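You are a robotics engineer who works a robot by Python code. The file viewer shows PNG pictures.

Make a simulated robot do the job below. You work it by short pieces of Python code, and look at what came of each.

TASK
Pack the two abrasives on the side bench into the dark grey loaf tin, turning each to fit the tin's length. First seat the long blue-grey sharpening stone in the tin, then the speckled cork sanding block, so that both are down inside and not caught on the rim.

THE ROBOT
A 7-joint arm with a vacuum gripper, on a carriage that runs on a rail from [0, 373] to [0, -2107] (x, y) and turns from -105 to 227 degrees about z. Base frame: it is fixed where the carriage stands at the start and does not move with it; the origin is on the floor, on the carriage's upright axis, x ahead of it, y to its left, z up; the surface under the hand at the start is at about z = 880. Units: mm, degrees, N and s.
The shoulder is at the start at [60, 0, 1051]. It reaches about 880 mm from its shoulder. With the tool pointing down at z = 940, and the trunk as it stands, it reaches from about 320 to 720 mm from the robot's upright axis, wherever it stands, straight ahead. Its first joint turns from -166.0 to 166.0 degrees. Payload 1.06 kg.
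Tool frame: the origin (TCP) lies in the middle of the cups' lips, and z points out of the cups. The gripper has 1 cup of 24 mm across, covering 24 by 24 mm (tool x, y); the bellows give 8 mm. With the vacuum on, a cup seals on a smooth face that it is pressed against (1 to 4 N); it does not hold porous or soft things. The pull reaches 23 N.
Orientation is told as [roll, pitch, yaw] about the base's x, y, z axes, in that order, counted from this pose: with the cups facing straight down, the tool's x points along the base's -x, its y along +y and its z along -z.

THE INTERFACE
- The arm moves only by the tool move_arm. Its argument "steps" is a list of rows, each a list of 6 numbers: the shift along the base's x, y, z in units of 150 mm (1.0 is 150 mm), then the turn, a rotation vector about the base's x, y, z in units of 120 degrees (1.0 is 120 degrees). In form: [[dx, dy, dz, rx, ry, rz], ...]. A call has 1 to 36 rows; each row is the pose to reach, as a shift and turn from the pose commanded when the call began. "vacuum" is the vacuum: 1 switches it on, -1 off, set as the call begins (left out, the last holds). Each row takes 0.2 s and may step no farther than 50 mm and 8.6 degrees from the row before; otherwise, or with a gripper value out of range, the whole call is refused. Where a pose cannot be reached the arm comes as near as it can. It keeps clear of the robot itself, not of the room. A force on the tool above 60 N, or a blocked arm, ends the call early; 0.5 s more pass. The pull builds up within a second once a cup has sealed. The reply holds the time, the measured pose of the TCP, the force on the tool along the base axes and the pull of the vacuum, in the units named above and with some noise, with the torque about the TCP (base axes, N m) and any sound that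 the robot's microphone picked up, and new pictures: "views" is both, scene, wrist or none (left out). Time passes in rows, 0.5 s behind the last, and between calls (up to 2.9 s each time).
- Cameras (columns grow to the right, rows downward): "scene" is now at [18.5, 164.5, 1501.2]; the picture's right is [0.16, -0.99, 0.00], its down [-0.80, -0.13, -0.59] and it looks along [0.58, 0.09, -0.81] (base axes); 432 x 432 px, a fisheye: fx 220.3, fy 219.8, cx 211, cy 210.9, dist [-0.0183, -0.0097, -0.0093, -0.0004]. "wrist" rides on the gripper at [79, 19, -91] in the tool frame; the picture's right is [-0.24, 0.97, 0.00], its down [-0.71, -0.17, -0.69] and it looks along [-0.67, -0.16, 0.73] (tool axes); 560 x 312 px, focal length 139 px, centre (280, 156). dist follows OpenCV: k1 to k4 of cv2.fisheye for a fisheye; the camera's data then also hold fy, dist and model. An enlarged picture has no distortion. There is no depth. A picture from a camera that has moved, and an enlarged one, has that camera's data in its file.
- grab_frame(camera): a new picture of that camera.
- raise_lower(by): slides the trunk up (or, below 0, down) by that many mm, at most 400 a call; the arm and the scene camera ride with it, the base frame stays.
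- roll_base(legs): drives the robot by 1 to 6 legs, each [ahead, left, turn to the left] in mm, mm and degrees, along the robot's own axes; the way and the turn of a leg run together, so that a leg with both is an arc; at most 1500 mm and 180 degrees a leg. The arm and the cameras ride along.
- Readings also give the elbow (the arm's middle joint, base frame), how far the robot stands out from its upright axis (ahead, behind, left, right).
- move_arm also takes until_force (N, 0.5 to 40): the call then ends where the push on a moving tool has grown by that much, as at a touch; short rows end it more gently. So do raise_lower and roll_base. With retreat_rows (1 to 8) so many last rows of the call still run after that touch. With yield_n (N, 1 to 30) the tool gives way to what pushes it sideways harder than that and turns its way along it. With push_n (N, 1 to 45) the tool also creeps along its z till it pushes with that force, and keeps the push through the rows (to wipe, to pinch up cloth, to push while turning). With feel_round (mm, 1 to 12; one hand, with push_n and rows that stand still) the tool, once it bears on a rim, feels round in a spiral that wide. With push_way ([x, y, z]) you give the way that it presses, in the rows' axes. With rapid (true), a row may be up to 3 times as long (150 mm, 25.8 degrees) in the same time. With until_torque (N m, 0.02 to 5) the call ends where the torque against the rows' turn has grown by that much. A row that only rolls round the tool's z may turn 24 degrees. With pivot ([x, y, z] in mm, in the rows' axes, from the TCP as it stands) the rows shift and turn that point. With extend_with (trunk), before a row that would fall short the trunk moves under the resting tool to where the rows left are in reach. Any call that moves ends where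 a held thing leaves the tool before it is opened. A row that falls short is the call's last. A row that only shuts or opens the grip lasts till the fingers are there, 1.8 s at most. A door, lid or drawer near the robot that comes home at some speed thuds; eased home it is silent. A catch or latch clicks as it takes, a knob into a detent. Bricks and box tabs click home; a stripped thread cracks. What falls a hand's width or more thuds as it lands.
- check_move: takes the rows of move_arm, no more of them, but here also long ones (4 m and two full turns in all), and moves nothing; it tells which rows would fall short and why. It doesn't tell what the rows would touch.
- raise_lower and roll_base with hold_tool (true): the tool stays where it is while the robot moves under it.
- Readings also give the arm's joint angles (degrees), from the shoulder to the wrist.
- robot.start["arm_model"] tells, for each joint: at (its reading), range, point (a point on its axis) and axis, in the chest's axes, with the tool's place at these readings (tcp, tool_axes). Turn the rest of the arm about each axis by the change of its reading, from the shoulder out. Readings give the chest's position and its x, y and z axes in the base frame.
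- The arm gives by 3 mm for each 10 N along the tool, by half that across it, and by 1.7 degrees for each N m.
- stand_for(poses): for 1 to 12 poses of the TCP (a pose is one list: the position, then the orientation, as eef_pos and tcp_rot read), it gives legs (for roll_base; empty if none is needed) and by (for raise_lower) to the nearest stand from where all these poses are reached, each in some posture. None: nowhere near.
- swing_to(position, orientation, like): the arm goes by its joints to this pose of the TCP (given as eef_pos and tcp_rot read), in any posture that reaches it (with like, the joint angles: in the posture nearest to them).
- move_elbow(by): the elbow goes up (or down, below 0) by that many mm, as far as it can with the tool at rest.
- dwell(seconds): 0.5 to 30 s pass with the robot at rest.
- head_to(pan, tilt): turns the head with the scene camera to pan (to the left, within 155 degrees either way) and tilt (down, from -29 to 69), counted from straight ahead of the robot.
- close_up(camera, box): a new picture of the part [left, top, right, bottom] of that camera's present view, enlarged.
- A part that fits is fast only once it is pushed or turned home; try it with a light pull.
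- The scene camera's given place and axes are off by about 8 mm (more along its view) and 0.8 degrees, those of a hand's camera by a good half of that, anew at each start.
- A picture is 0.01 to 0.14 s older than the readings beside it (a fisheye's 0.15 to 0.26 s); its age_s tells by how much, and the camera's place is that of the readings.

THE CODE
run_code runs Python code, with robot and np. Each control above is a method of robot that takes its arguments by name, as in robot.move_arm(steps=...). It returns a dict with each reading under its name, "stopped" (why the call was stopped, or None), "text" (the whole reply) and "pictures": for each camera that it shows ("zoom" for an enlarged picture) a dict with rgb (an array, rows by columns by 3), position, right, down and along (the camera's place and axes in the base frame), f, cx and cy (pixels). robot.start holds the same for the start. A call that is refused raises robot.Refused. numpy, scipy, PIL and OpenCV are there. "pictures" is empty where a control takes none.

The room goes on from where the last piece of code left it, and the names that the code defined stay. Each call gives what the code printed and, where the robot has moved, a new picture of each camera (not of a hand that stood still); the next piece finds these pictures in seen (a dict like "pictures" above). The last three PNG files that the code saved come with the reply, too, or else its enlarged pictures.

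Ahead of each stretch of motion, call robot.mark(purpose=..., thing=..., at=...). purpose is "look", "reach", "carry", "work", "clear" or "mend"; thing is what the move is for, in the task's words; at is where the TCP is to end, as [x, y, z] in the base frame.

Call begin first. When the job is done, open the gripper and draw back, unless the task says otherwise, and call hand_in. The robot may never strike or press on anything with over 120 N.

Request:
begin()

```text
The code runs in /workdir/runs/start0.
t: 0.0
eef_pos: [422.8, -153.7, 1133.8]
tcp_rot: [0.0, -0.1, 0.0]
force: [-0.7, 0.0, 0.2]
torque: [-0.02, -0.02, -0.03]
pull: 0.0
joint angles: [-4.2, 2.3, -27.9, 102.0, 1.1, 76.0, -24.0]
elbow: [109.7, -13.2, 1380.8]
trunk travel left (down, up): [-458.0, 132.0]
robot x, y, heading: [-4.7, 1.3, -0.0]
stands out: [474.0, 223.0, 583.0, 2317.0]
chest position: [0.1, -0.0, 1051.0]
chest axes: [[1.0, 0.0, 0.0], [0.0, 1.0, 0.0], [0.0, 0.0, 1.0]]
head pan, tilt: [9.2, 53.7]
at 0 s; pictures: scene, wrist
```

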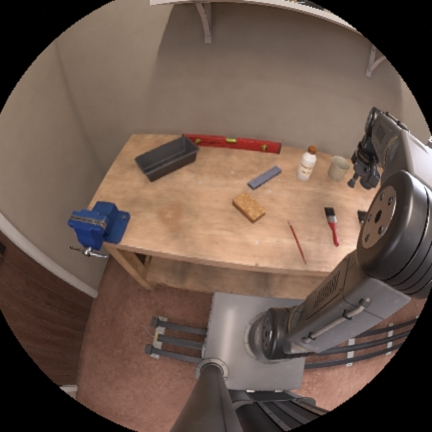

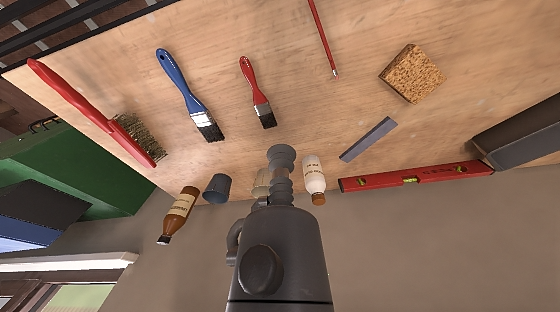

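```python
from PIL import Image
print(robot.start.keys())
for k,v in robot.start['pictures'].items():
    print(k,{a:b for a,b in v.items() if a!='rgb'})
print(robot.start['arm_model'])
z1=robot.close_up(camera='scene',box=[128,122,208,202])
z2=robot.close_up(camera='scene',box=[220,155,292,227])
z3=robot.close_up(camera='wrist',box=[330,30,470,170])
for z in (z1,z2,z3):
    print({a:b for a,b in z['pictures']['zoom'].items() if a!='rgb'}, z['pictures']['zoom']['rgb'].shape)
```

```text
dict_keys(['stopped', 'text', 't', 'eef_pos', 'tcp_rot', 'force', 'torque', 'pull', 'joint angles', 'elbow', 'trunk travel left (down, up)', 'robot x, y, heading', 'stands out', 'chest position', 'chest axes', 'head pan, tilt', 'pictures', 'arm_model'])
scene {'position': array([  18.5,  164.5, 1501.2]), 'right': array([ 0.1591, -0.9873,  0.    ]), 'down': array([-0.796 , -0.1283, -0.5916]), 'along': array([ 0.5841,  0.0941, -0.8062]), 'f': 220.3, 'cx': 211.0, 'cy': 210.9, 'fy': 219.8, 'dist': array([-0.0183, -0.0097, -0.0093, -0.0004]), 'model': 'fisheye', 'age_s': 0.203}
wrist {'position': array([ 344.8, -134.2, 1226.7]), 'right': array([2.338e-01, 9.723e-01, 2.000e-04]), 'down': array([ 0.7084, -0.1704,  0.6849]), 'along': array([ 0.666 , -0.16  , -0.7287]), 'f': 139.0, 'cx': 280.0, 'cy': 156.0, 'age_s': 0.047}
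{'at': [-4.16, 2.29, -27.87, 102.0, 1.1, 75.99, -23.95], 'range': [[-164.0, 164.0], [-84.0, 118.0], [-147.0, 147.0], [2.0, 147.0], [-164.0, 164.0], [-115.0, 115.0], [-172.0, 172.0]], 'point': [[60.0, 0.0, -163.7], [60.0, 0.0, 0.0], [64.0, 0.3, 99.3], [107.0, -13.9, 329.8], [214.2, -60.7, 338.7], [423.8, -153.8, 281.5], [423.8, -153.8, 211.5]], 'axis': [[0.0, 0.0, -1.0], [-0.0726, 0.9974, 0.0], [0.0398, 0.0029, 0.9992], [0.4016, 0.9156, -0.0187], [0.8867, -0.3939, -0.2422], [0.406, 0.9139, 0.0], [0.0, 0.0, -1.0]], 'slides': [False, False, False, False, False, False, False], 'tcp': [423.8, -153.8, 83.5], 'tool_axes': [[-1.0, 0.0, 0.0], [0.0, 1.0, 0.0], [0.0, 0.0, -1.0]]}
{'position': array([  18.5,  164.5, 1501.2]), 'right': array([ 0.1591, -0.9873,  0.    ]), 'down': array([-0.796 , -0.1283, -0.5916]), 'along': array([ 0.5841,  0.0941, -0.8062]), 'f': 1041.6, 'cx': 443.7, 'cy': 474.2, 'age_s': 0.203} (432, 432, 3)
{'position': array([  18.5,  164.5, 1501.2]), 'right': array([ 0.1591, -0.9873,  0.    ]), 'down': array([-0.796 , -0.1283, -0.5916]), 'along': array([ 0.5841,  0.0941, -0.8062]), 'f': 1214.9, 'cx': -49.6, 'cy': 335.6, 'age_s': 0.203} (432, 432, 3)
{'position': array([ 344.8, -134.2, 1226.7]), 'right': array([2.338e-01, 9.723e-01, 2.000e-04]), 'down': array([ 0.7084, -0.1704,  0.6849]), 'along': array([ 0.666 , -0.16  , -0.7287]), 'f': 309.7, 'cx': 12.6, 'cy': 280.8, 'age_s': 0.047} (312, 560, 3)
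at 0 s; pictures: 002_zoom.png, 003_zoom.png, 004_zoom.png
```

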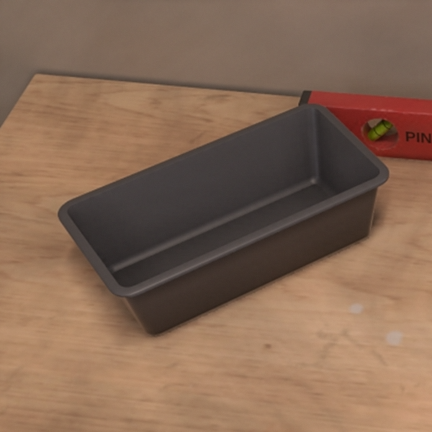

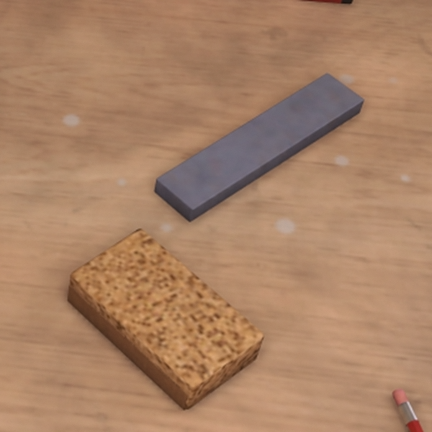

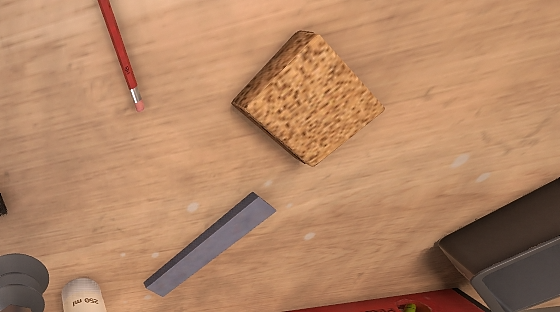

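```python
import cv2
def ray(p,u,v):
    if p.get('model')=='fisheye':
        K=np.array([[p['f'],0,p['cx']],[0,p['fy'],p['cy']],[0,0,1]])
        x,y=cv2.fisheye.undistortPoints(np.array([[[u,v]]],float),K,np.array(p['dist']))[0,0]
    else:
        x=(u-p['cx'])/p['f'];y=(v-p['cy'])/p['f']
    d=p['along']+x*p['right']+y*p['down']
    return np.array(p['position']),d/np.linalg.norm(d)
def onz(p,u,v,z):
    o,d=ray(p,u,v);return o+d*(z-o[2])/d[2]
def proj(p,P):
    q=np.array(P)-p['position'];x=q@p['right']/(q@p['along']);y=q@p['down']/(q@p['along'])
    return np.array([p['cx']+p['f']*x,p['cy']+p['f']*y])
def tri(*obs):
    A=np.zeros((3,3));b=np.zeros(3);rs=[]
    for p,u,v in obs:
        o,d=ray(p,u,v);M=np.eye(3)-np.outer(d,d);A+=M;b+=M@o;rs.append((o,M))
    X=np.linalg.solve(A,b)
    return X,[round(float(np.linalg.norm(M@(X-o))),1) for o,M in rs]
def show(p,name,s=2,grid=True):
    im=cv2.resize(p['rgb'],None,fx=s,fy=s,interpolation=cv2.INTER_CUBIC)
    Image.fromarray(im).save(name)
tin=z1['pictures']['zoom']
st=robot.close_up(camera='scene',box=[240,155,288,203])['pictures']['zoom']
ck=robot.close_up(camera='scene',box=[225,184,273,232])['pictures']['zoom']
show(tin,'tin.png');show(st,'st.png');show(ck,'ck.png')
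```

```text
at 0 s; pictures: tin.png, st.png, ck.png
```

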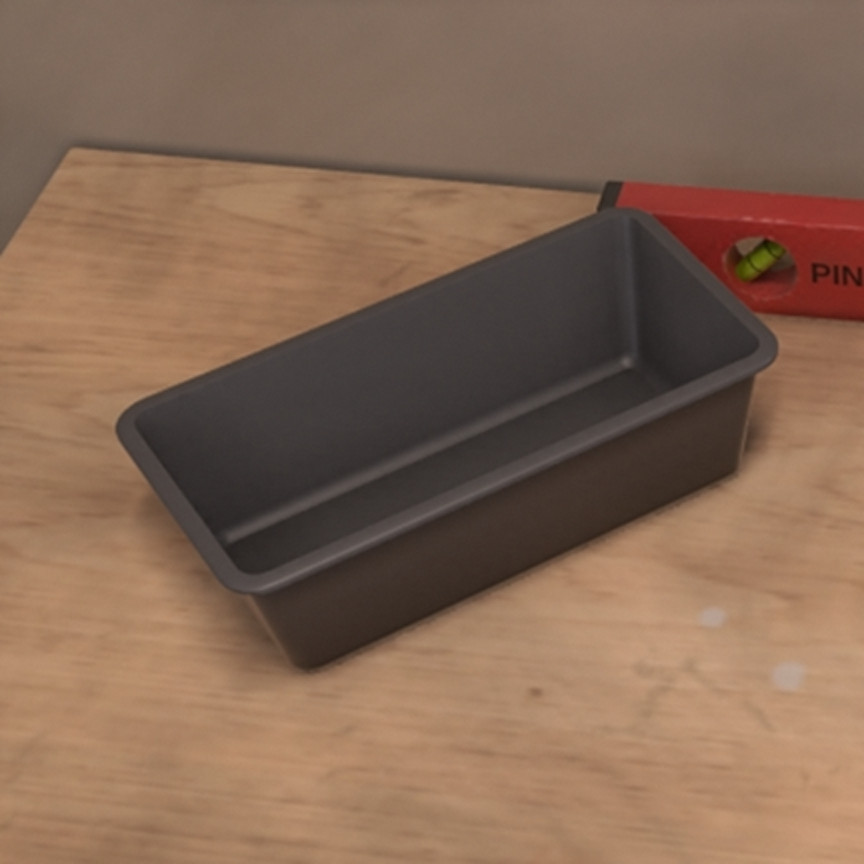

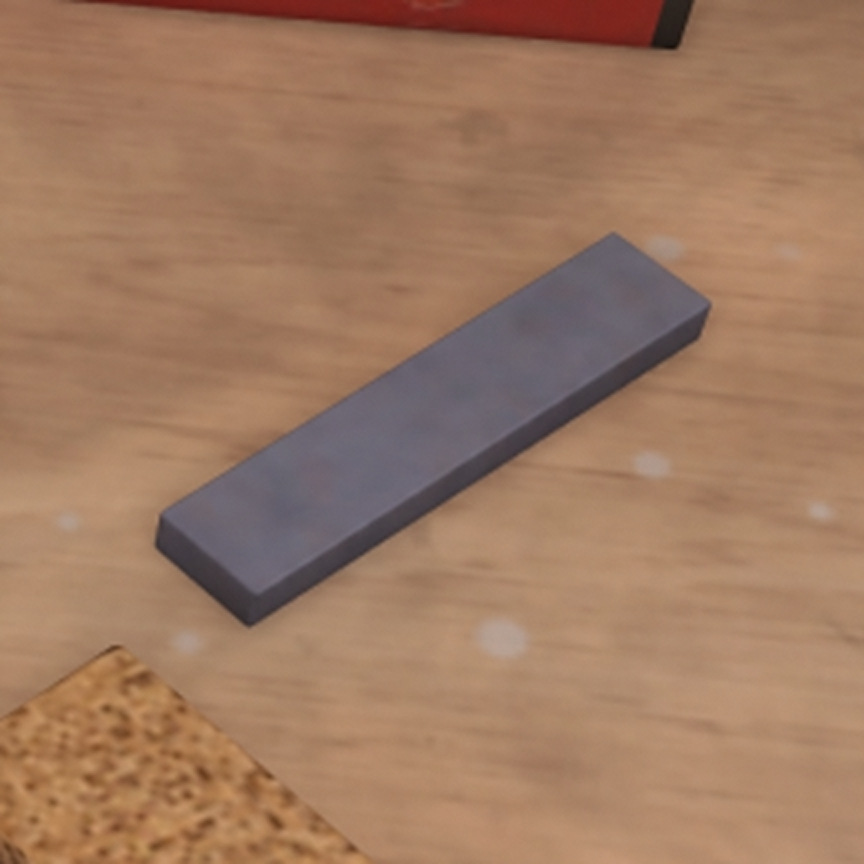

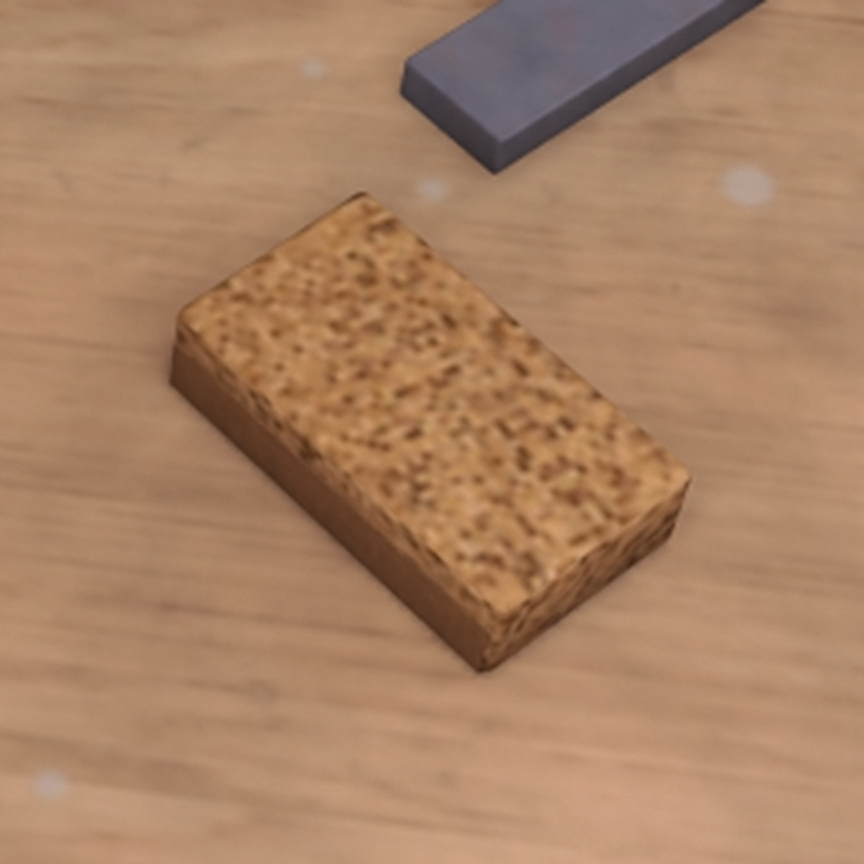

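```python
np.set_printoptions(precision=1,suppress=True)
def h(u,v,s=2): return ((u+.5)/s-.5,(v+.5)/s-.5)
def vert(p,top,bot,z0=880):
    B=onz(p,*h(*bot),z0);o,d=ray(p,*h(*top))
    t=((B-o)[:2]@d[:2])/(d[:2]@d[:2]);return B,o+t*d
print('stone');
for t,b in [((256,596),(250,627)),((161,514),(155,545)),((712,303),(700,338))]: print(vert(st,t,b))
S=np.array([onz(st,*h(*c),894) for c in [(161,514),(256,596),(712,303),(614,232)]]);print(S,S.mean(0),[np.linalg.norm(S[i]-S[i-1]) for i in range(4)])
print('cork')
for t,b in [((503,618),(484,673)),((178,315),(168,381)),((692,476),(673,535))]: print(vert(ck,t,b))
C=np.array([onz(ck,*h(*c),905) for c in [(178,315),(503,618),(692,476),(362,190)]]);print(C,C.mean(0),[np.linalg.norm(C[i]-C[i-1]) for i in range(4)])
print('tin')
for z in (935,945,955):
    T=np.array([onz(tin,*h(*c),z) for c in [(108,420),(236,603),(790,355),(627,200)]]);print(T,T.mean(0),[np.linalg.norm(T[i]-T[i-1]) for i in range(4)])
print([onz(tin,*h(*c),880) for c in [(305,673),(742,470),(225,545),(630,365)]])
w=z3['pictures']['zoom']
print(tri((st,*h(502,637)),(w,193,207)))
print(tri((st,*h(161,514)),(w,276,210)))
print(tri((st,*h(614,232)),(w,163,296)))
print(tri((tin,*h(788,677)),(w,460,161)))
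print(tri((tin,*h(712,616)),(w,484,177)))
w2=robot.close_up(camera='wrist',box=[450,85,560,180])['pictures']['zoom'];show(w2,'w2.png')
w3=robot.close_up(camera='wrist',box=[325,110,415,170])['pictures']['zoom'];show(w3,'w3.png')
w4=robot.close_up(camera='wrist',box=[365,35,465,110])['pictures']['zoom'];show(w4,'w4.png')
```

```text
stone
(array([589.7,  91.3, 880. ]), array([589.7,  91.6, 891.7]))
(array([614.5, 117.1, 880. ]), array([614.5, 117.2, 891.7]))
(array([716.5, -26.8, 880. ]), array([716.5, -26.6, 892.8]))
[[612.2 117.3 894. ]
 [587.6  91.9 894. ]
 [715.2 -26.2 894. ]
 [739.9  -0.5 894. ]] [663.7  45.7 894. ] [np.float64(173.72757169344098), np.float64(35.434159012148776), np.float64(173.88678962408463), np.float64(35.71619079917724)]
cork
(array([436.3,  87.2, 880. ]), array([436.2,  86.5, 903. ]))
(array([509.2, 167.3, 880. ]), array([509.2, 166.9, 905.6]))
(array([482.3,  44.9, 880. ]), array([482.4,  45.3, 903.3]))
[[509.7 166.9 905. ]
 [434.8  86.8 905. ]
 [481.1  45.6 905. ]
 [556.3 126.4 905. ]] [495.5 106.4 905. ] [np.float64(61.76858651153199), np.float64(109.72295415134445), np.float64(61.945633603960935), np.float64(110.32241877538493)]
tin
[[645.7 592.9 935. ]
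 [551.5 503.9 935. ]
 [732.1 321.8 935. ]
 [829.7 416.2 935. ]] [689.8 458.7 935. ] [np.float64(255.0760172591285), np.float64(129.53422488788948), np.float64(256.4978743344967), np.float64(135.7924705501385)]
[[634.6 585.3 945. ]
 [542.1 497.9 945. ]
 [719.5 319.  945. ]
 [815.4 411.8 945. ]] [677.9 453.5 945. ] [np.float64(250.57096573565386), np.float64(127.2464427457509), np.float64(251.96771053487655), np.float64(133.39415775342118)]
[[623.5 577.7 955. ]
 [532.7 491.9 955. ]
 [706.9 316.2 955. ]
 [801.  407.3 955. ]] [666.  448.3 955. ] [np.float64(246.0659142121793), np.float64(124.95866060361217), np.float64(247.4375467352563), np.float64(130.99584495670373)]
[array([569. , 495.1, 880. ]), array([719.2, 343.1, 880. ]), array([636.4, 553.6, 880. ]), array([782.4, 409.2, 880. ])]
(array([579.5,  31.2, 897.4]), [0.7, 0.7])
(array([596.6, 118.6, 909.9]), [0.1, 0.1])
(array([717.4,   4.4, 910.9]), [1.6, 1.6])
(array([582.9, 295.7, 899.3]), [2.0, 2.0])
(array([609.2, 331.9, 901.2]), [1.7, 1.7])
at 0 s; pictures: w2.png, w3.png, w4.png
```

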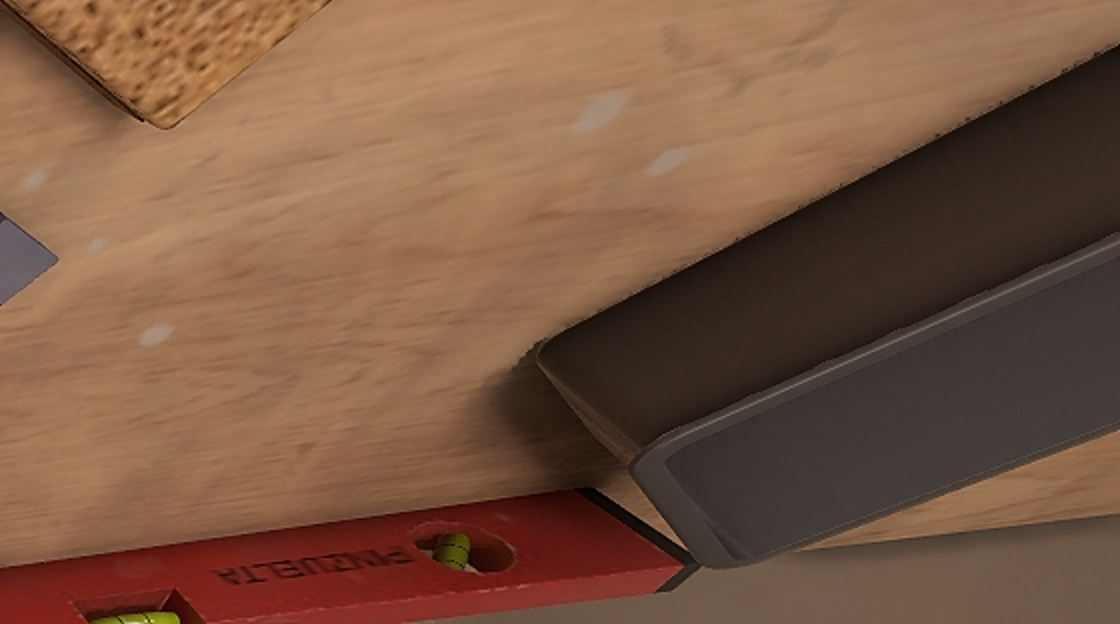

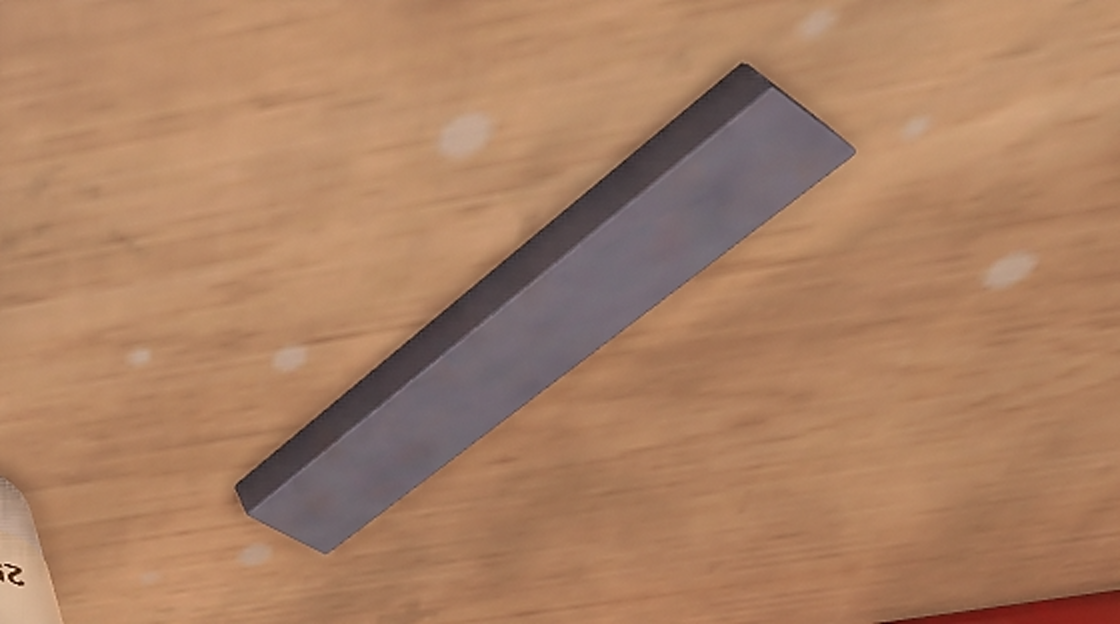

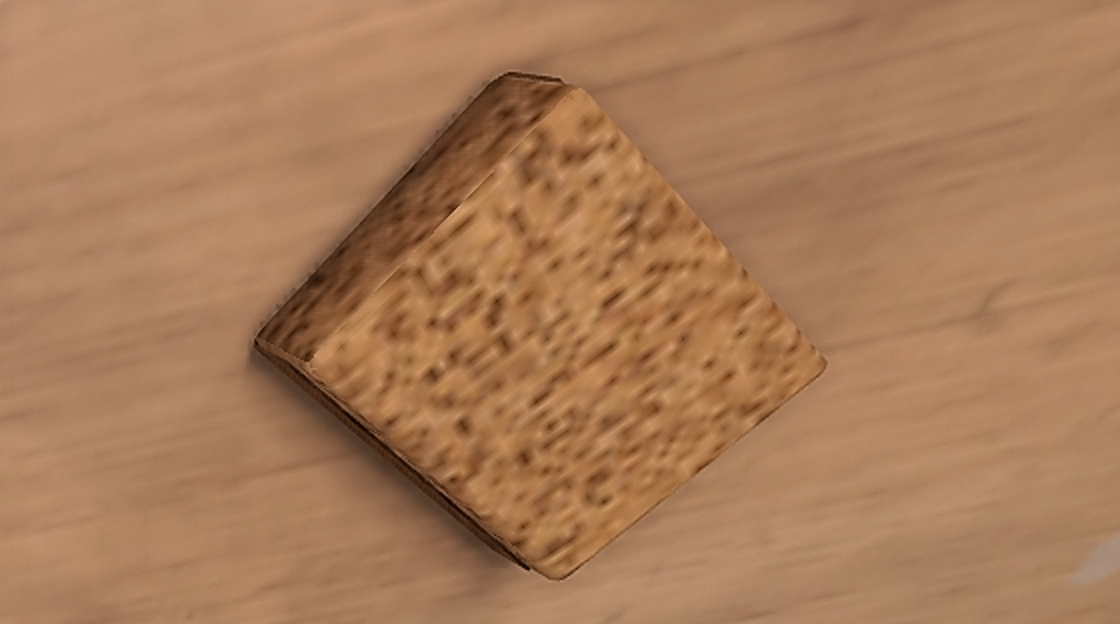

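```python
sc=[(161,514),(256,596),(712,303),(614,232)];sw=[(857,151),(772,86),(249,513),(327,554)]
cc=[(178,315),(503,618),(692,476),(362,190)];cw=[(830,365),(577,84),(308,362),(556,584)]
for z0 in (870,880,890,900):
    A=np.array([onz(st,*h(*c),z0+12) for c in sc]);B=np.array([onz(w3,*h(*c),z0+12) for c in sw])
    print(z0,'stone',A.mean(0),B.mean(0),np.array([np.linalg.norm(A[i]-A[i-1]) for i in range(4)]),np.array([np.linalg.norm(B[i]-B[i-1]) for i in range(4)]))
    A=np.array([onz(ck,*h(*c),z0+25) for c in cc]);B2=np.array([onz(w4,*h(*c),z0+25) for c in cw])
    print(z0,'cork',A.mean(0),B2.mean(0),np.array([np.linalg.norm(A[i]-A[i-1]) for i in range(4)]),np.array([np.linalg.norm(B2[i]-B2[i-1]) for i in range(4)]))
ang=lambda d: np.degrees(np.arctan2(d[1],d[0]))
print('stone',ang(S[3]+S[2]-S[0]-S[1]),ang(B[3]+B[2]-B[0]-B[1]))
print('cork',ang(C[0]+C[3]-C[1]-C[2]),ang(B2[0]+B2[3]-B2[1]-B2[2]))
print('tin',ang(T[3]+T[2]-T[0]-T[1]))
print(tri((tin,*h(742,470)),(w2,*h(535,352))),tri((tin,*h(790,355)),(w2,*h(622,458))),tri((tin,*h(627,200)),(w2,*h(706,580))))
print(robot.stand_for(poses=[[660,48,892,0,0,0],[660,48,1020,0,0,0],[678,454,1020,0,0,0],[678,454,892,0,0,0],[495,106,905,0,0,0],[678,454,905,0,0,90]]))
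print(robot.stand_for(poses=[[700,475,892,0,0,0],[700,475,1020,0,0,0]]))
```

```text
870 stone [676.5  43.3 882. ] [671.9  65.6 882. ] [177.2  36.1 177.3  36.4] [181.3  38.5 180.4  38.2]
870 cork [503.5 105.5 895. ] [494.7 130.5 895. ] [ 62.8 111.6  63.  112.2] [ 66.4 118.5  64.5 118.4]
880 stone [665.9  45.3 892. ] [662.4  59.8 892. ] [174.3  35.6 174.5  35.8] [176.   37.4 175.1  37.1]
880 cork [495.5 106.4 905. ] [490.2 122.5 905. ] [ 61.8 109.7  61.9 110.3] [ 64.4 115.   62.5 114.8]
890 stone [655.2  47.2 902. ] [652.9  54.  902. ] [171.4  35.  171.6  35.2] [170.7  36.3 169.9  36. ]
890 cork [487.5 107.4 915. ] [485.6 114.5 915. ] [ 60.7 107.9  60.9 108.5] [ 62.4 111.4  60.6 111.2]
900 stone [644.6  49.2 912. ] [643.4  48.2 912. ] [168.6  34.4 168.7  34.7] [165.5  35.1 164.7  34.9]
900 cork [479.5 108.4 925. ] [481.1 106.5 925. ] [ 59.7 106.   59.9 106.6] [ 60.4 107.8  58.7 107.7]
stone -42.73663646897219 -43.538143426498436
cork 46.963970995796686 47.28812173142134
tin -44.53387374900396
(array([696.4, 336.9, 903.9]), [2.8, 2.8]) (array([696.9, 313.6, 965.8]), [2.2, 2.2]) (array([792.7, 403.7, 965.1]), [3.5, 3.5])
{'stopped': None, 'text': 'legs: None\nby: None', 'legs': None, 'by': None, 'pictures': {}}
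{'stopped': None, 'text': 'legs: None\nby: None', 'legs': None, 'by': None, 'pictures': {}}
at 0 s; pictures: scene, wrist
```

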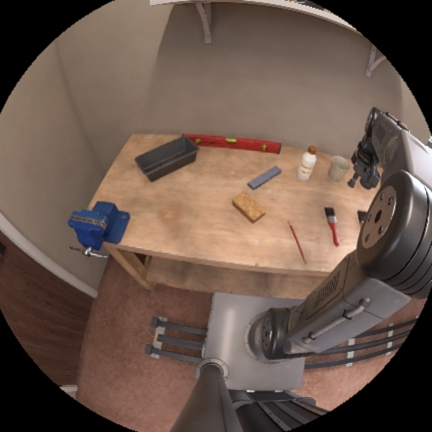

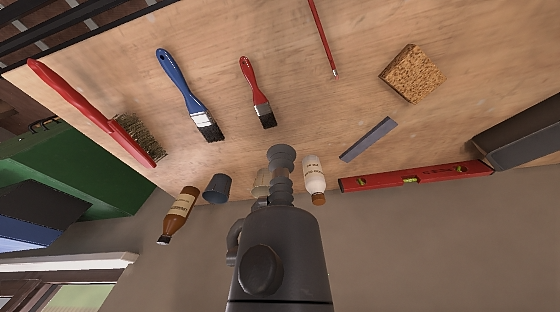

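```python
for p in [[645,48,912,0,0,0],[645,48,1020,0,0,0],[655,445,1020,0,0,0],[655,445,915,0,0,0],[678,454,940,0,0,0],[678,454,1020,0,0,0],[678,454,892,0,0,0],[480,108,925,0,0,0],[480,108,925,0,0,90],[480,108,925,0,0,-90],[655,445,930,0,0,90],[655,445,930,0,0,-90]]:
    print(p,robot.stand_for(poses=[p])['text'].replace('\n',' '))
print(robot.stand_for(poses=[[645,48,912,0,0,0],[645,48,1020,0,0,0],[655,445,1020,0,0,0],[655,445,915,0,0,0]])['text'])
p0=np.array(robot.start['eef_pos'])
for t in [[645,48,1000],[645,48,912],[700,0,1020],[720,0,1020],[740,0,1000],[740,0,912],[720,0,912],[655,230,1020],[655,230,912]]:
    print(t,robot.check_move(steps=[list((np.array(t)-p0)/150)+[0,0,0]])['text'])
```

```text
[645, 48, 912, 0, 0, 0] legs: [] by: 0.0
[645, 48, 1020, 0, 0, 0] legs: [] by: 100.0
[655, 445, 1020, 0, 0, 0] legs: [[0.1, 299.8, 0.0]] by: 100.0
[655, 445, 915, 0, 0, 0] legs: [[0.1, 370.1, 0.0]] by: 0.0
[678, 454, 940, 0, 0, 0] legs: [[0.1, 370.1, 0.0]] by: 0.0
[678, 454, 1020, 0, 0, 0] legs: [[0.1, 299.8, 0.0]] by: 100.0
[678, 454, 892, 0, 0, 0] legs: [[0.1, 370.1, 0.0]] by: 0.0
[480, 108, 925, 0, 0, 0] legs: [] by: 0.0
[480, 108, 925, 0, 0, 90] legs: [] by: 0.0
[480, 108, 925, 0, 0, -90] legs: [] by: 0.0
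[655, 445, 930, 0, 0, 90] legs: [[0.1, 370.1, 0.0]] by: 0.0
[655, 445, 930, 0, 0, -90] legs: [[0.1, 370.1, 0.0]] by: 0.0
legs: [[0.0, 224.8, 0.0]]
by: 100.0
[645, 48, 1000] every row is in reach
[645, 48, 912] every row is in reach
[700, 0, 1020] every row is in reach
[720, 0, 1020] every row is in reach
[740, 0, 1000] would fall short: row 1 (row 1: the arm is stretched; short by 18.0 mm and 0.0 degrees; the last pose is in reach with the trunk moved by 100.0 mm; with extend_with the robot looks for a place from which the rows are in reach)
[740, 0, 912] every row is in reach
[720, 0, 912] every row is in reach
[655, 230, 1020] every row is in reach
[655, 230, 912] every row is in reach
at 0 s; pictures: scene, wrist
```

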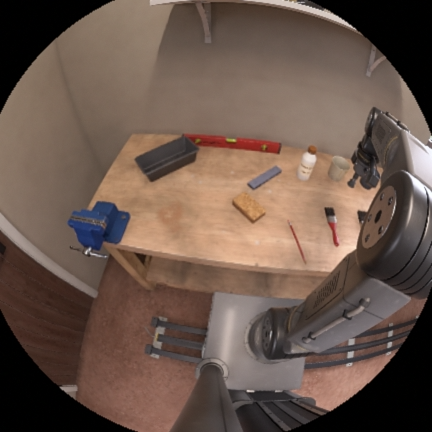

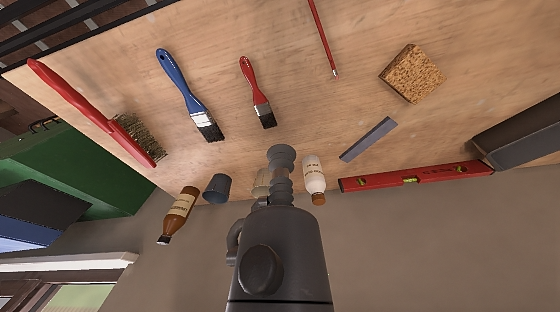

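```python
robot.mark(purpose='reach',thing='long blue-grey sharpening stone',at=[423,101,1134])
r=robot.roll_base(legs=[[0,255,0]])
print(r['text'])
```

```text
t: 1.7
eef_pos: [424.4, 102.7, 1134.1]
tcp_rot: [-0.1, -0.1, 0.0]
force: [-0.7, 0.5, 0.2]
torque: [0.01, 0.01, 0.02]
pull: 0.1
joint angles: [-4.2, 2.3, -27.9, 102.0, 1.0, 76.0, -23.9]
elbow: [105.7, 245.1, 1378.1]
trunk travel left (down, up): [-458.0, 132.0]
robot x, y, heading: [-2.4, 253.0, -0.2]
stands out: [474.0, 223.0, 327.0, 2573.0]
chest position: [0.6, 256.6, 1051.0]
chest axes: [[1.0, 0.0, 0.0], [0.0, 1.0, -0.001], [0.0, 0.001, 1.0]]
head pan, tilt: [9.2, 53.7]
at 2 s; pictures: scene, wrist
```

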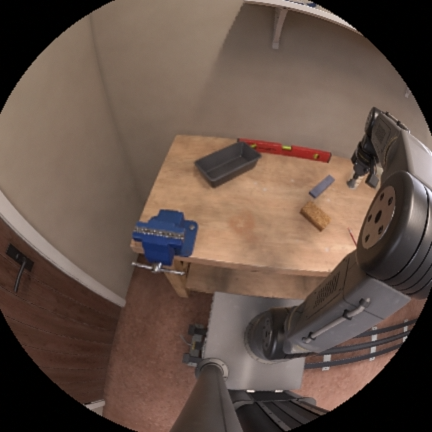

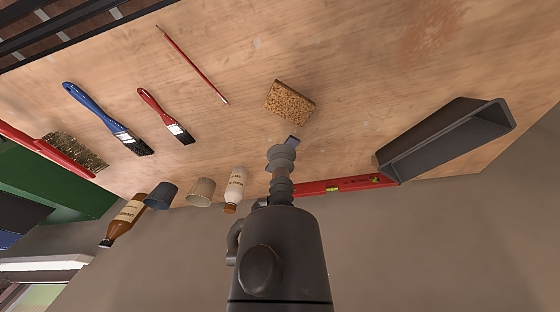

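```python
def cu(cam,box,name=None):
    p=robot.close_up(camera=cam,box=box)['pictures']['zoom']
    if name: show(p,name)
    return p
tinb=cu('scene',[191,127,265,201],'tinb.png')
stb=cu('scene',[286,168,352,234],'stb.png')
wb=cu('wrist',[255,70,325,150],'wb.png')
print(tinb['position'],wb['position'])
```

```text
[  18.5  421.9 1501. ] [ 345.8  122.4 1225.1]
at 2 s; pictures: tinb.png, stb.png, wb.png
```

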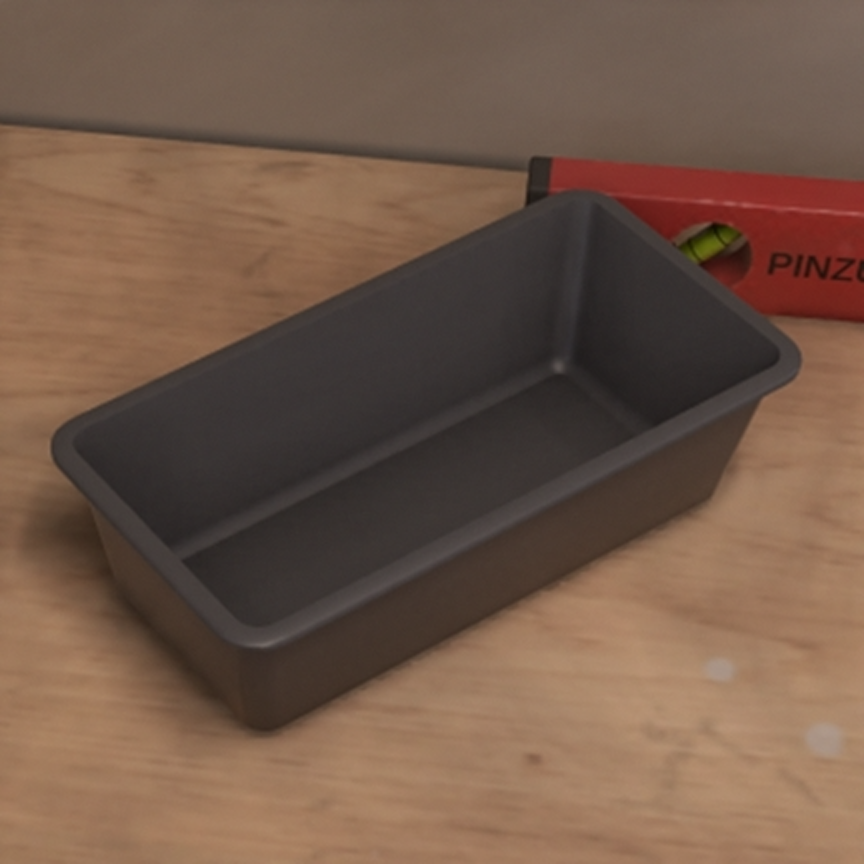

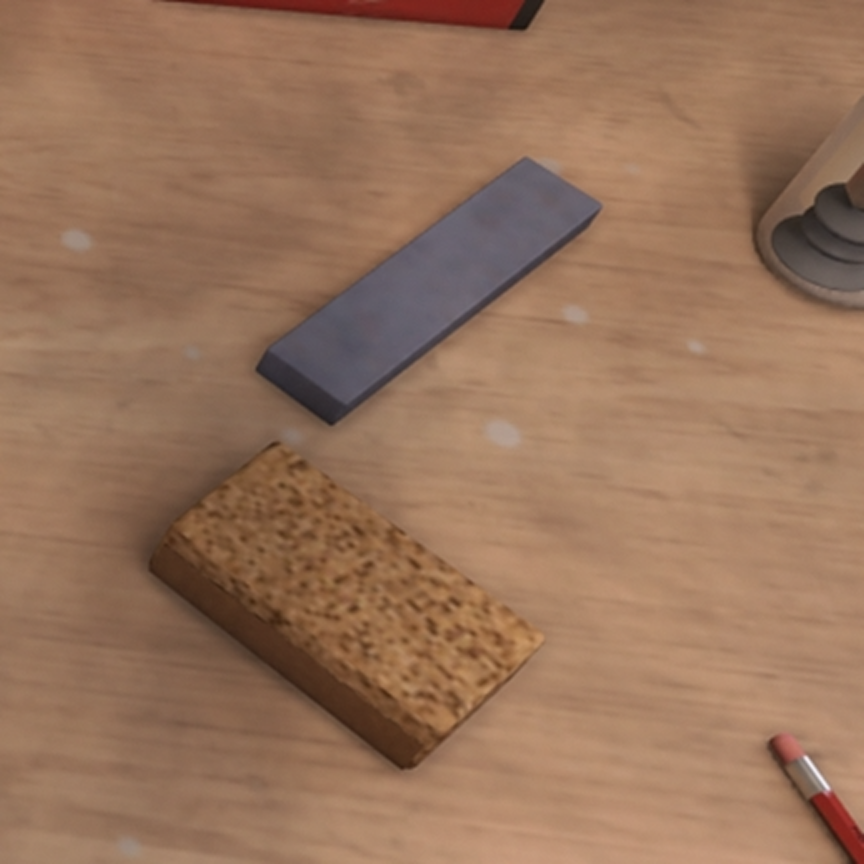

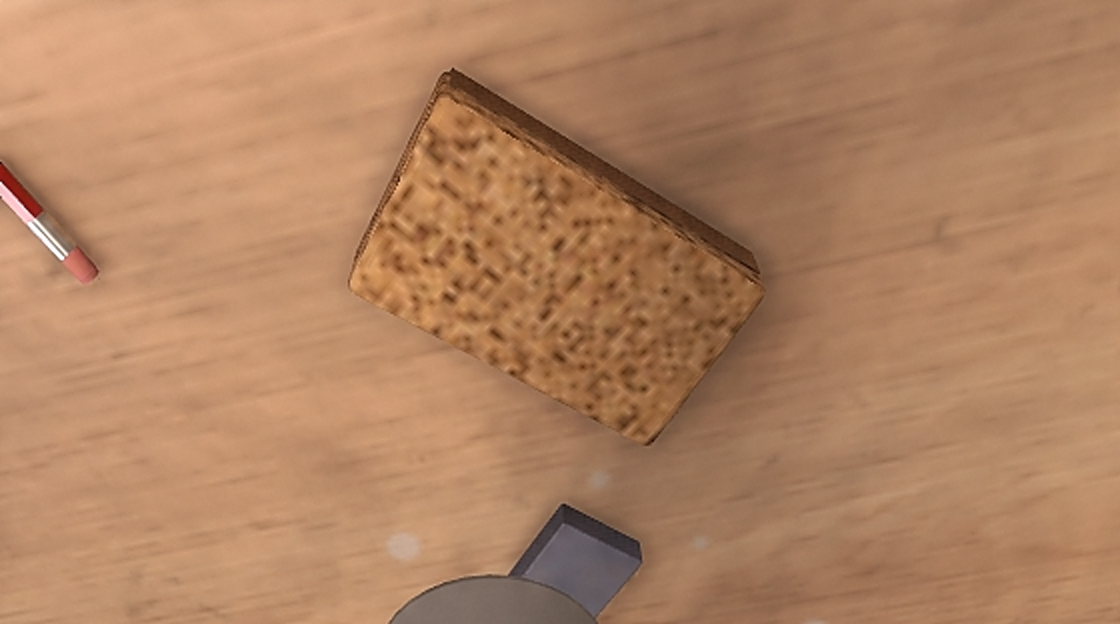

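```python
wt=cu('wrist',[365,90,525,190],'wt.png')
```

```text
at 2 s; pictures: wt.png
```

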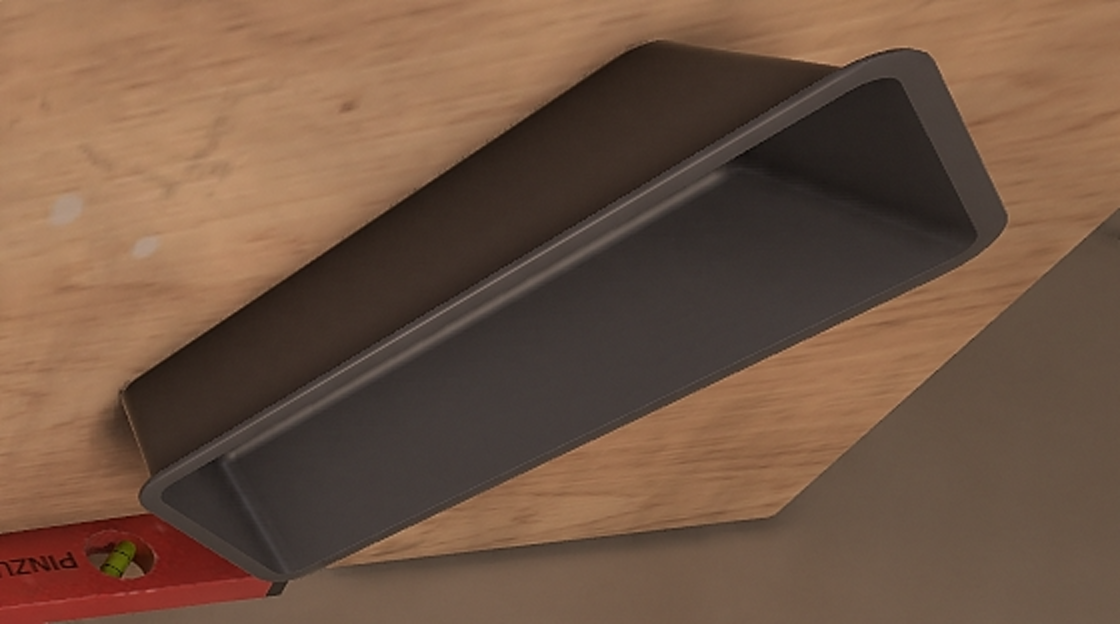

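```python
pts={
'spotA':[(st,502,637),(stb,503,432),(w3,465,135),(wb,403,546)],
'spotB':[(st,187,642),(stb,291,437),(w3,816,24),(wb,598,480)],
'spotC':[(st,68,521),(stb,192,352),(w3,916,127),(wb,700,544)],
'spotD':[(tin,788,677),(tinb,824,739),(w2,597,112),(wt,66,210)],
'spotE':[(tin,712,616),(tinb,719,669),(w2,668,161),(wt,146,247)],
's0':[(st,161,514),(stb,269,347),(w3,857,151),(wb,642,561)],
's1':[(st,256,596),(stb,347,405),(w3,772,86),(wb,563,523)],
's1b':[(st,250,627),(stb,333,426),(w3,745,62),(wb,563,503)],
'c0':[(ck,178,315),(stb,172,526),(w4,830,365),(wb,767,290)],
'c1':[(ck,503,618),(stb,440,737),(w4,577,84),(wb,441,90)],
'c2':[(ck,692,476),(stb,547,636),(w4,308,362),(wb,347,289)],
'c3':[(ck,362,190),(stb,280,439),(w4,556,584),(wb,650,447)],
't0':[(tin,133,422),(tinb,73,441),(wt,977,243)],
't1':[(tin,245,576),(tinb,252,628),(wt,895,78)],
't2':[(tin,760,346),(tinb,780,358),(w2,665,462),(wt,160,495)],
}
for k,v in pts.items():
    o=[(p,*h(a,b)) for p,a,b in v]
    print(k,'scene',tri(*o[:2]),'wrist',tri(*o[2:]) if len(o)>3 else '', 'all',tri(*o))
```

```text
spotA scene (array([605. ,  25.6, 872.1]), [0.9, 0.9]) wrist (array([582.8,  34. , 890. ]), [1.0, 1.0]) all (array([585.4,  33.8, 890. ]), [4.1, 4.7, 1.4, 3.2])
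spotB scene (array([591.7, 106. , 870.1]), [0.5, 0.5]) wrist (array([568.9, 111.7, 892.4]), [0.8, 0.8]) all (array([571.9, 112.2, 890.1]), [4.3, 4.3, 1.4, 2.2])
spotC scene (array([629.8, 139.9, 870.6]), [0.8, 0.8]) wrist (array([605.2, 144.6, 893.6]), [0.7, 0.7]) all (array([608.5, 145.3, 891.1]), [4.6, 4.3, 1.6, 1.8])
spotD scene (array([611.1, 302.1, 868. ]), [1.2, 1.2]) wrist (array([585.8, 299.9, 896.1]), [0.7, 0.7]) all (array([588.8, 302.4, 891.9]), [5.6, 4.3, 2.2, 0.7])
spotE scene (array([640. , 340.7, 868.4]), [0.7, 0.7]) wrist (array([612.5, 336.4, 898.1]), [0.9, 0.9]) all (array([615.9, 339.6, 893.4]), [5.8, 4.3, 2.5, 0.7])
s0 scene (array([622.3, 116.6, 885.4]), [1.2, 1.2]) wrist (array([599.1, 122.2, 905.8]), [1.2, 1.2]) all (array([602. , 122.5, 904.3]), [4.3, 4.5, 1.3, 2.6])
s1 scene (array([596.4,  90.9, 885.9]), [0.9, 0.9]) wrist (array([575.4,  96.9, 905.2]), [0.8, 0.8]) all (array([578.1,  97.1, 903.7]), [4.0, 4.1, 1.3, 2.1])
s1b scene (array([597.7,  90.3, 872.2]), [0.7, 0.7]) wrist (array([575.7,  97.5, 892.5]), [0.9, 0.9]) all (array([577.9,  97.3, 891.8]), [4.5, 4.1, 1.2, 2.3])
c0 scene (array([517.9, 167. , 896.2]), [0.7, 0.7]) wrist (array([497. , 170.8, 920.5]), [0.7, 0.7]) all (array([499.3, 171.7, 917.8]), [4.9, 4.5, 1.6, 1.5])
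c1 scene (array([442.9,  85.4, 894.1]), [0.4, 0.4]) wrist (array([424.4,  92.3, 917.5]), [0.5, 0.5]) all (array([426.3,  92.7, 915.9]), [4.4, 4.9, 1.2, 2.0])
c2 scene (array([487.7,  44.2, 898.1]), [1.0, 1.0]) wrist (array([469.1,  51.7, 917.2]), [0.1, 0.1]) all (array([471.2,  51.9, 916.7]), [3.8, 4.9, 1.6, 1.9])
c3 scene (array([560.7, 126.1, 901.5]), [1.0, 1.0]) wrist (array([543.1, 131. , 918.2]), [0.9, 0.9]) all (array([544.9, 131. , 917.5]), [3.8, 3.7, 0.9, 2.0])
t0 scene (array([643.6, 579.9, 939.3]), [1.5, 1.5]) wrist  all (array([621.3, 570.4, 961.6]), [6.4, 3.5, 4.1])
t1 scene (array([563.2, 503.1, 939.7]), [1.1, 1.1]) wrist  all (array([544.8, 497.1, 960.8]), [6.1, 3.2, 4.0])
t2 scene (array([729.5, 334. , 940.6]), [0.3, 0.3]) wrist (array([702.4, 330.1, 966.4]), [2.3, 2.3]) all (array([705.6, 333. , 961.7]), [5.4, 4.3, 4.5, 0.6])
at 2 s; pictures: none, as the robot has not moved
```

```python
from scipy.optimize import least_squares
from scipy.spatial.transform import Rotation as Rot
pts['s2']=[(st,712,303),(stb,603,206),(w3,249,513)]
pts['s3']=[(st,614,232),(stb,526,156),(w3,327,554)]
pts['spotF']=[(st,652,464),(stb,575,314),(w3,290,358)]
pts['spotG']=[(st,820,511),(stb,695,346),(w3,139,357)]
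pts['spotH']=[(tin,535,692),(tinb,534,759),(wt,348,105)]
def iswrist(p): return p['rgb'].shape[1]==560
def corr(p,c):
    R=np.array([p['right'],p['down'],p['along']]).T
    R2=R@Rot.from_rotvec(np.radians(c[3:])).as_matrix()
    q=dict(p);q['position']=p['position']+R@c[:3];q['right'],q['down'],q['along']=R2.T
    return q
def BA(pts,zfix={}):
    keys=list(pts)
    X0=np.concatenate([tri(*[(p,*h(a,b)) for p,a,b in pts[k]])[0] for k in keys])
    def res(x):
        cs,cw,zt=x[:6],x[6:12],x[12];P=x[13:].reshape(-1,3)
        r=list(cs/np.array([5,5,8,.5,.5,.5]))+list(cw/np.array([3,3,4,.3,.3,.3]))
        for k,X in zip(keys,P):
            for p,a,b in pts[k]:
                o,d=ray(corr(p,cw if iswrist(p) else cs),*h(a,b))
                e=(X-o)-d*((X-o)@d);r+=list(e/1.2)
            if k.startswith('spot'): r.append((X[2]-zt)/.3)
            if k in zfix: r.append((X[2]-zfix[k])/1)
        return np.array(r)
    s=least_squares(res,np.r_[np.zeros(12),890,X0])
    return s.x[:6],s.x[6:12],s.x[12],dict(zip(keys,s.x[13:].reshape(-1,3))),s.cost
cs,cw_,zt,P,cost=BA(pts)
print(np.round(cs,2).tolist(),np.round(cw_,2).tolist(),zt,cost)
for k in P: print(k,P[k])
Sc=np.mean([P['s%d'%i] for i in range(4)],0);Cc=np.mean([P['c%d'%i] for i in range(4)],0);print(Sc,Cc,(P['t0']+P['t2'])/2)
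```

```text
[-2.01, -5.03, -16.64, -0.61, -0.03, 0.48] [-0.74, -1.83, 4.11, -0.34, -0.56, -0.35] 883.5410337232489 44.618227147923896
spotA [587.1  27.1 883.6]
spotB [573.8 106.7 883.6]
spotC [611.6 140.2 883.6]
spotD [593.1 300.3 883.4]
spotE [621.8 338.6 883.5]
s0 [603.8 117.1 898.6]
s1 [579.3  91.4 898.4]
s1b [579.3  91.5 886.1]
c0 [501.6 167.5 910.1]
c1 [427.   87.1 908.8]
c2 [471.5  45.7 911.3]
c3 [546.6 125.8 911.4]
t0 [632.9 578.9 949.6]
t1 [553.3 503.  949.6]
t2 [712.8 331.8 953.2]
s2 [699.9 -25.6 902.2]
s3 [725.3  -0.2 901.8]
spotF [654.8 -12.6 883.6]
spotG [644.2 -56.1 883.6]
spotH [568.8 401.6 883.4]
[652.1  45.7 900.2] [486.7 106.5 910.4] [672.9 455.3 951.4]
at 2 s; pictures: none, as the robot has not moved
```

```python
cmd=np.array([424.4,102.7,1134.1,0.0])
def plan(wps,vmax=42,wmax=7.5,nmin=3,smooth=0):
    # wps: list of [x,y,z,yaw]; smooth ease-in/out along a corner-rounded path
    W=np.vstack([cmd]+[np.array(w,float) for w in wps])
    for _ in range(smooth):
        N=[W[0]]
        for i in range(len(W)-1):
            if i>0: N.append(.75*W[i]+.25*W[i+1])
            if i<len(W)-2: N.append(.25*W[i]+.75*W[i+1])
        W=np.array(N+[W[-1]])
    d=np.diff(W,axis=0);c=np.maximum(np.linalg.norm(d[:,:3],axis=1)/vmax,abs(d[:,3])/wmax)
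    s=np.r_[0,np.cumsum(c)]
    n=nmin
    while True:
        v=np.minimum(1,np.minimum(np.arange(n)+.7,np.arange(n)[::-1]+.7)/3)
        if v.sum()>=s[-1]: break
        n+=1
    u=np.cumsum(v)/v.sum()*s[-1]
    Q=np.array([np.interp(u,s,W[:,j]) for j in range(4)]).T
    return [[*map(float,(q[:3]-cmd[:3])/150),0,0,float((q[3]-cmd[3])/120)] for q in Q],Q
def go(wps,vmax=42,wmax=7.5,nmin=3,smooth=0,**kw):
    global cmd
    rows,Q=plan(wps,vmax,wmax,nmin,smooth)
    c=robot.check_move(steps=rows)['text']
    if 'every row' not in c: print(c);return None
    r=robot.move_arm(steps=rows,**kw)
    cmd=Q[-1].copy() if not r['stopped'] else np.r_[r['eef_pos'],r['tcp_rot'][2]]
    print(r['stopped'],{k:r[k] for k in ('t','eef_pos','tcp_rot','force','torque','pull','joint angles')},[l for l in r['text'].split('\n') if 'sound' in l or 'heard' in l])
    return r
robot.mark(purpose='reach',thing='long blue-grey sharpening stone',at=[652,49,945])
r=go([[640,52,1030,-28],[652,49,945,-30]],smooth=3)
wc=cu('wrist',[190,40,370,200],'wc.png')
```

```text
None {'t': 4.2, 'eef_pos': [652.1, 47.7, 946.2], 'tcp_rot': [0.1, 0.0, -29.7], 'force': [-0.3, 0.9, 1.3], 'torque': [-0.02, 0.01, -0.03], 'pull': 0.0, 'joint angles': [7.6, 55.1, -24.8, 56.0, 21.1, 72.8, 0.8]} []
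at 4 s; pictures: scene, wrist, wc.png
```

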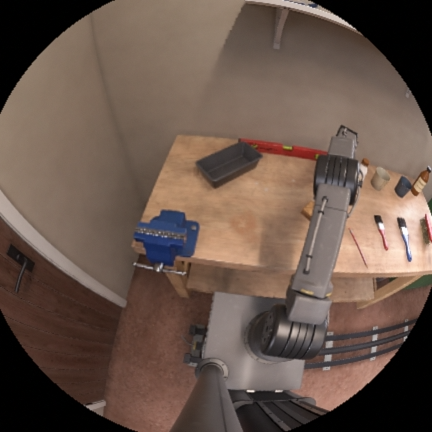

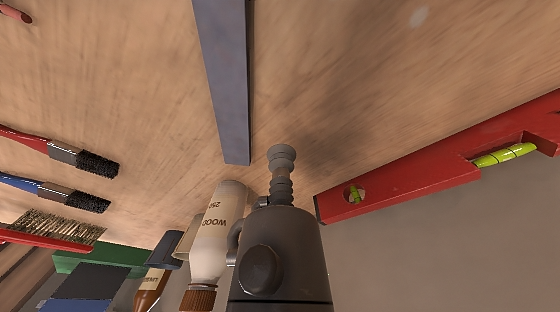

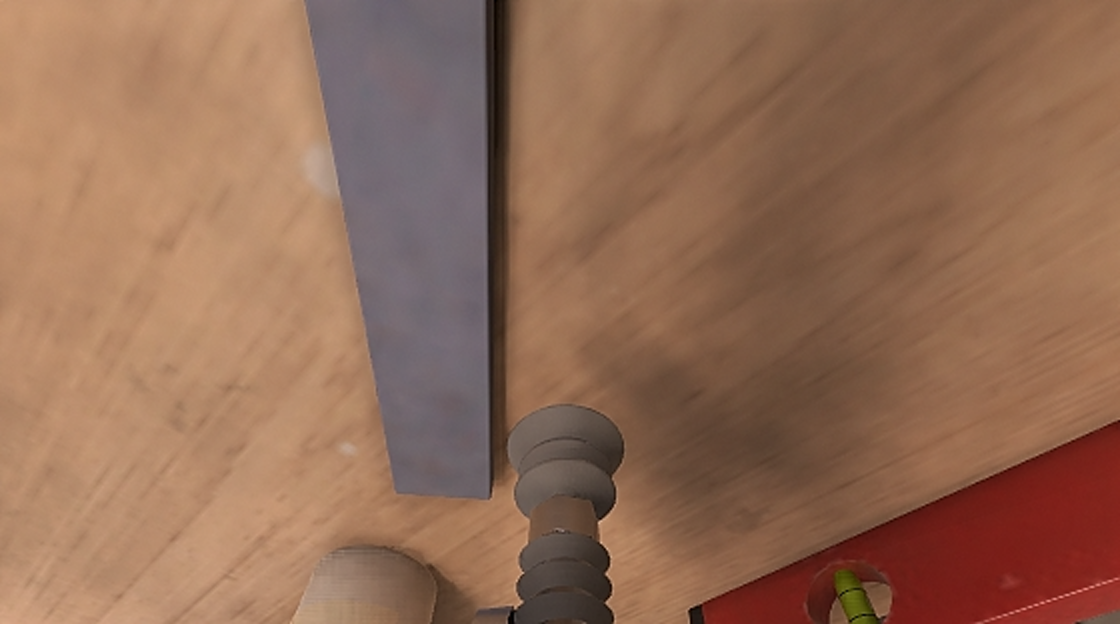

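```python
wf=robot.grab_frame(camera='wrist')['pictures']['wrist'];show(wf,'wf.png')
print({a:b for a,b in wf.items() if a!='rgb'})
for z in (880,890):
    print(z,'spots',onz(wc,*h(325,168),z),onz(wc,*h(348,449),z),onz(wf,418,16,z))
    print('stone',[onz(wc,*h(*c),z+13) for c in [(396,493),(490,499),(305,0),(485,0)]])
print(onz(corr(stb,cs),*h(77,240),883.6))
sd=cu('scene',[280,150,370,240],'sd.png')
```

```text
{'position': array([ 592.7,  103.7, 1037.7]), 'right': array([ 0.7,  0.7, -0. ]), 'down': array([ 0.5, -0.5,  0.7]), 'along': array([ 0.5, -0.5, -0.7]), 'f': 139.0, 'cx': 280.0, 'cy': 156.0, 'age_s': 0.035}
880 spots [581.3  27.9 880. ] [641.1 -57.6 880. ] [664.2 187.8 880. ]
stone [array([662.9, -51.2, 893. ]), array([690.5, -27. , 893. ]), array([562.9,  59.7, 893. ]), array([588.2,  86.6, 893. ])]
890 spots [582.   32.7 890. ] [638.1 -47.3 890. ] [659.7 182.5 890. ]
stone [array([658. , -40.5, 903. ]), array([683.8, -17.9, 903. ]), array([564.9,  62.8, 903. ]), array([588.5,  87.8, 903. ])]
[667.6 181.8 883.6]
at 5 s; pictures: wf.png, sd.png
```

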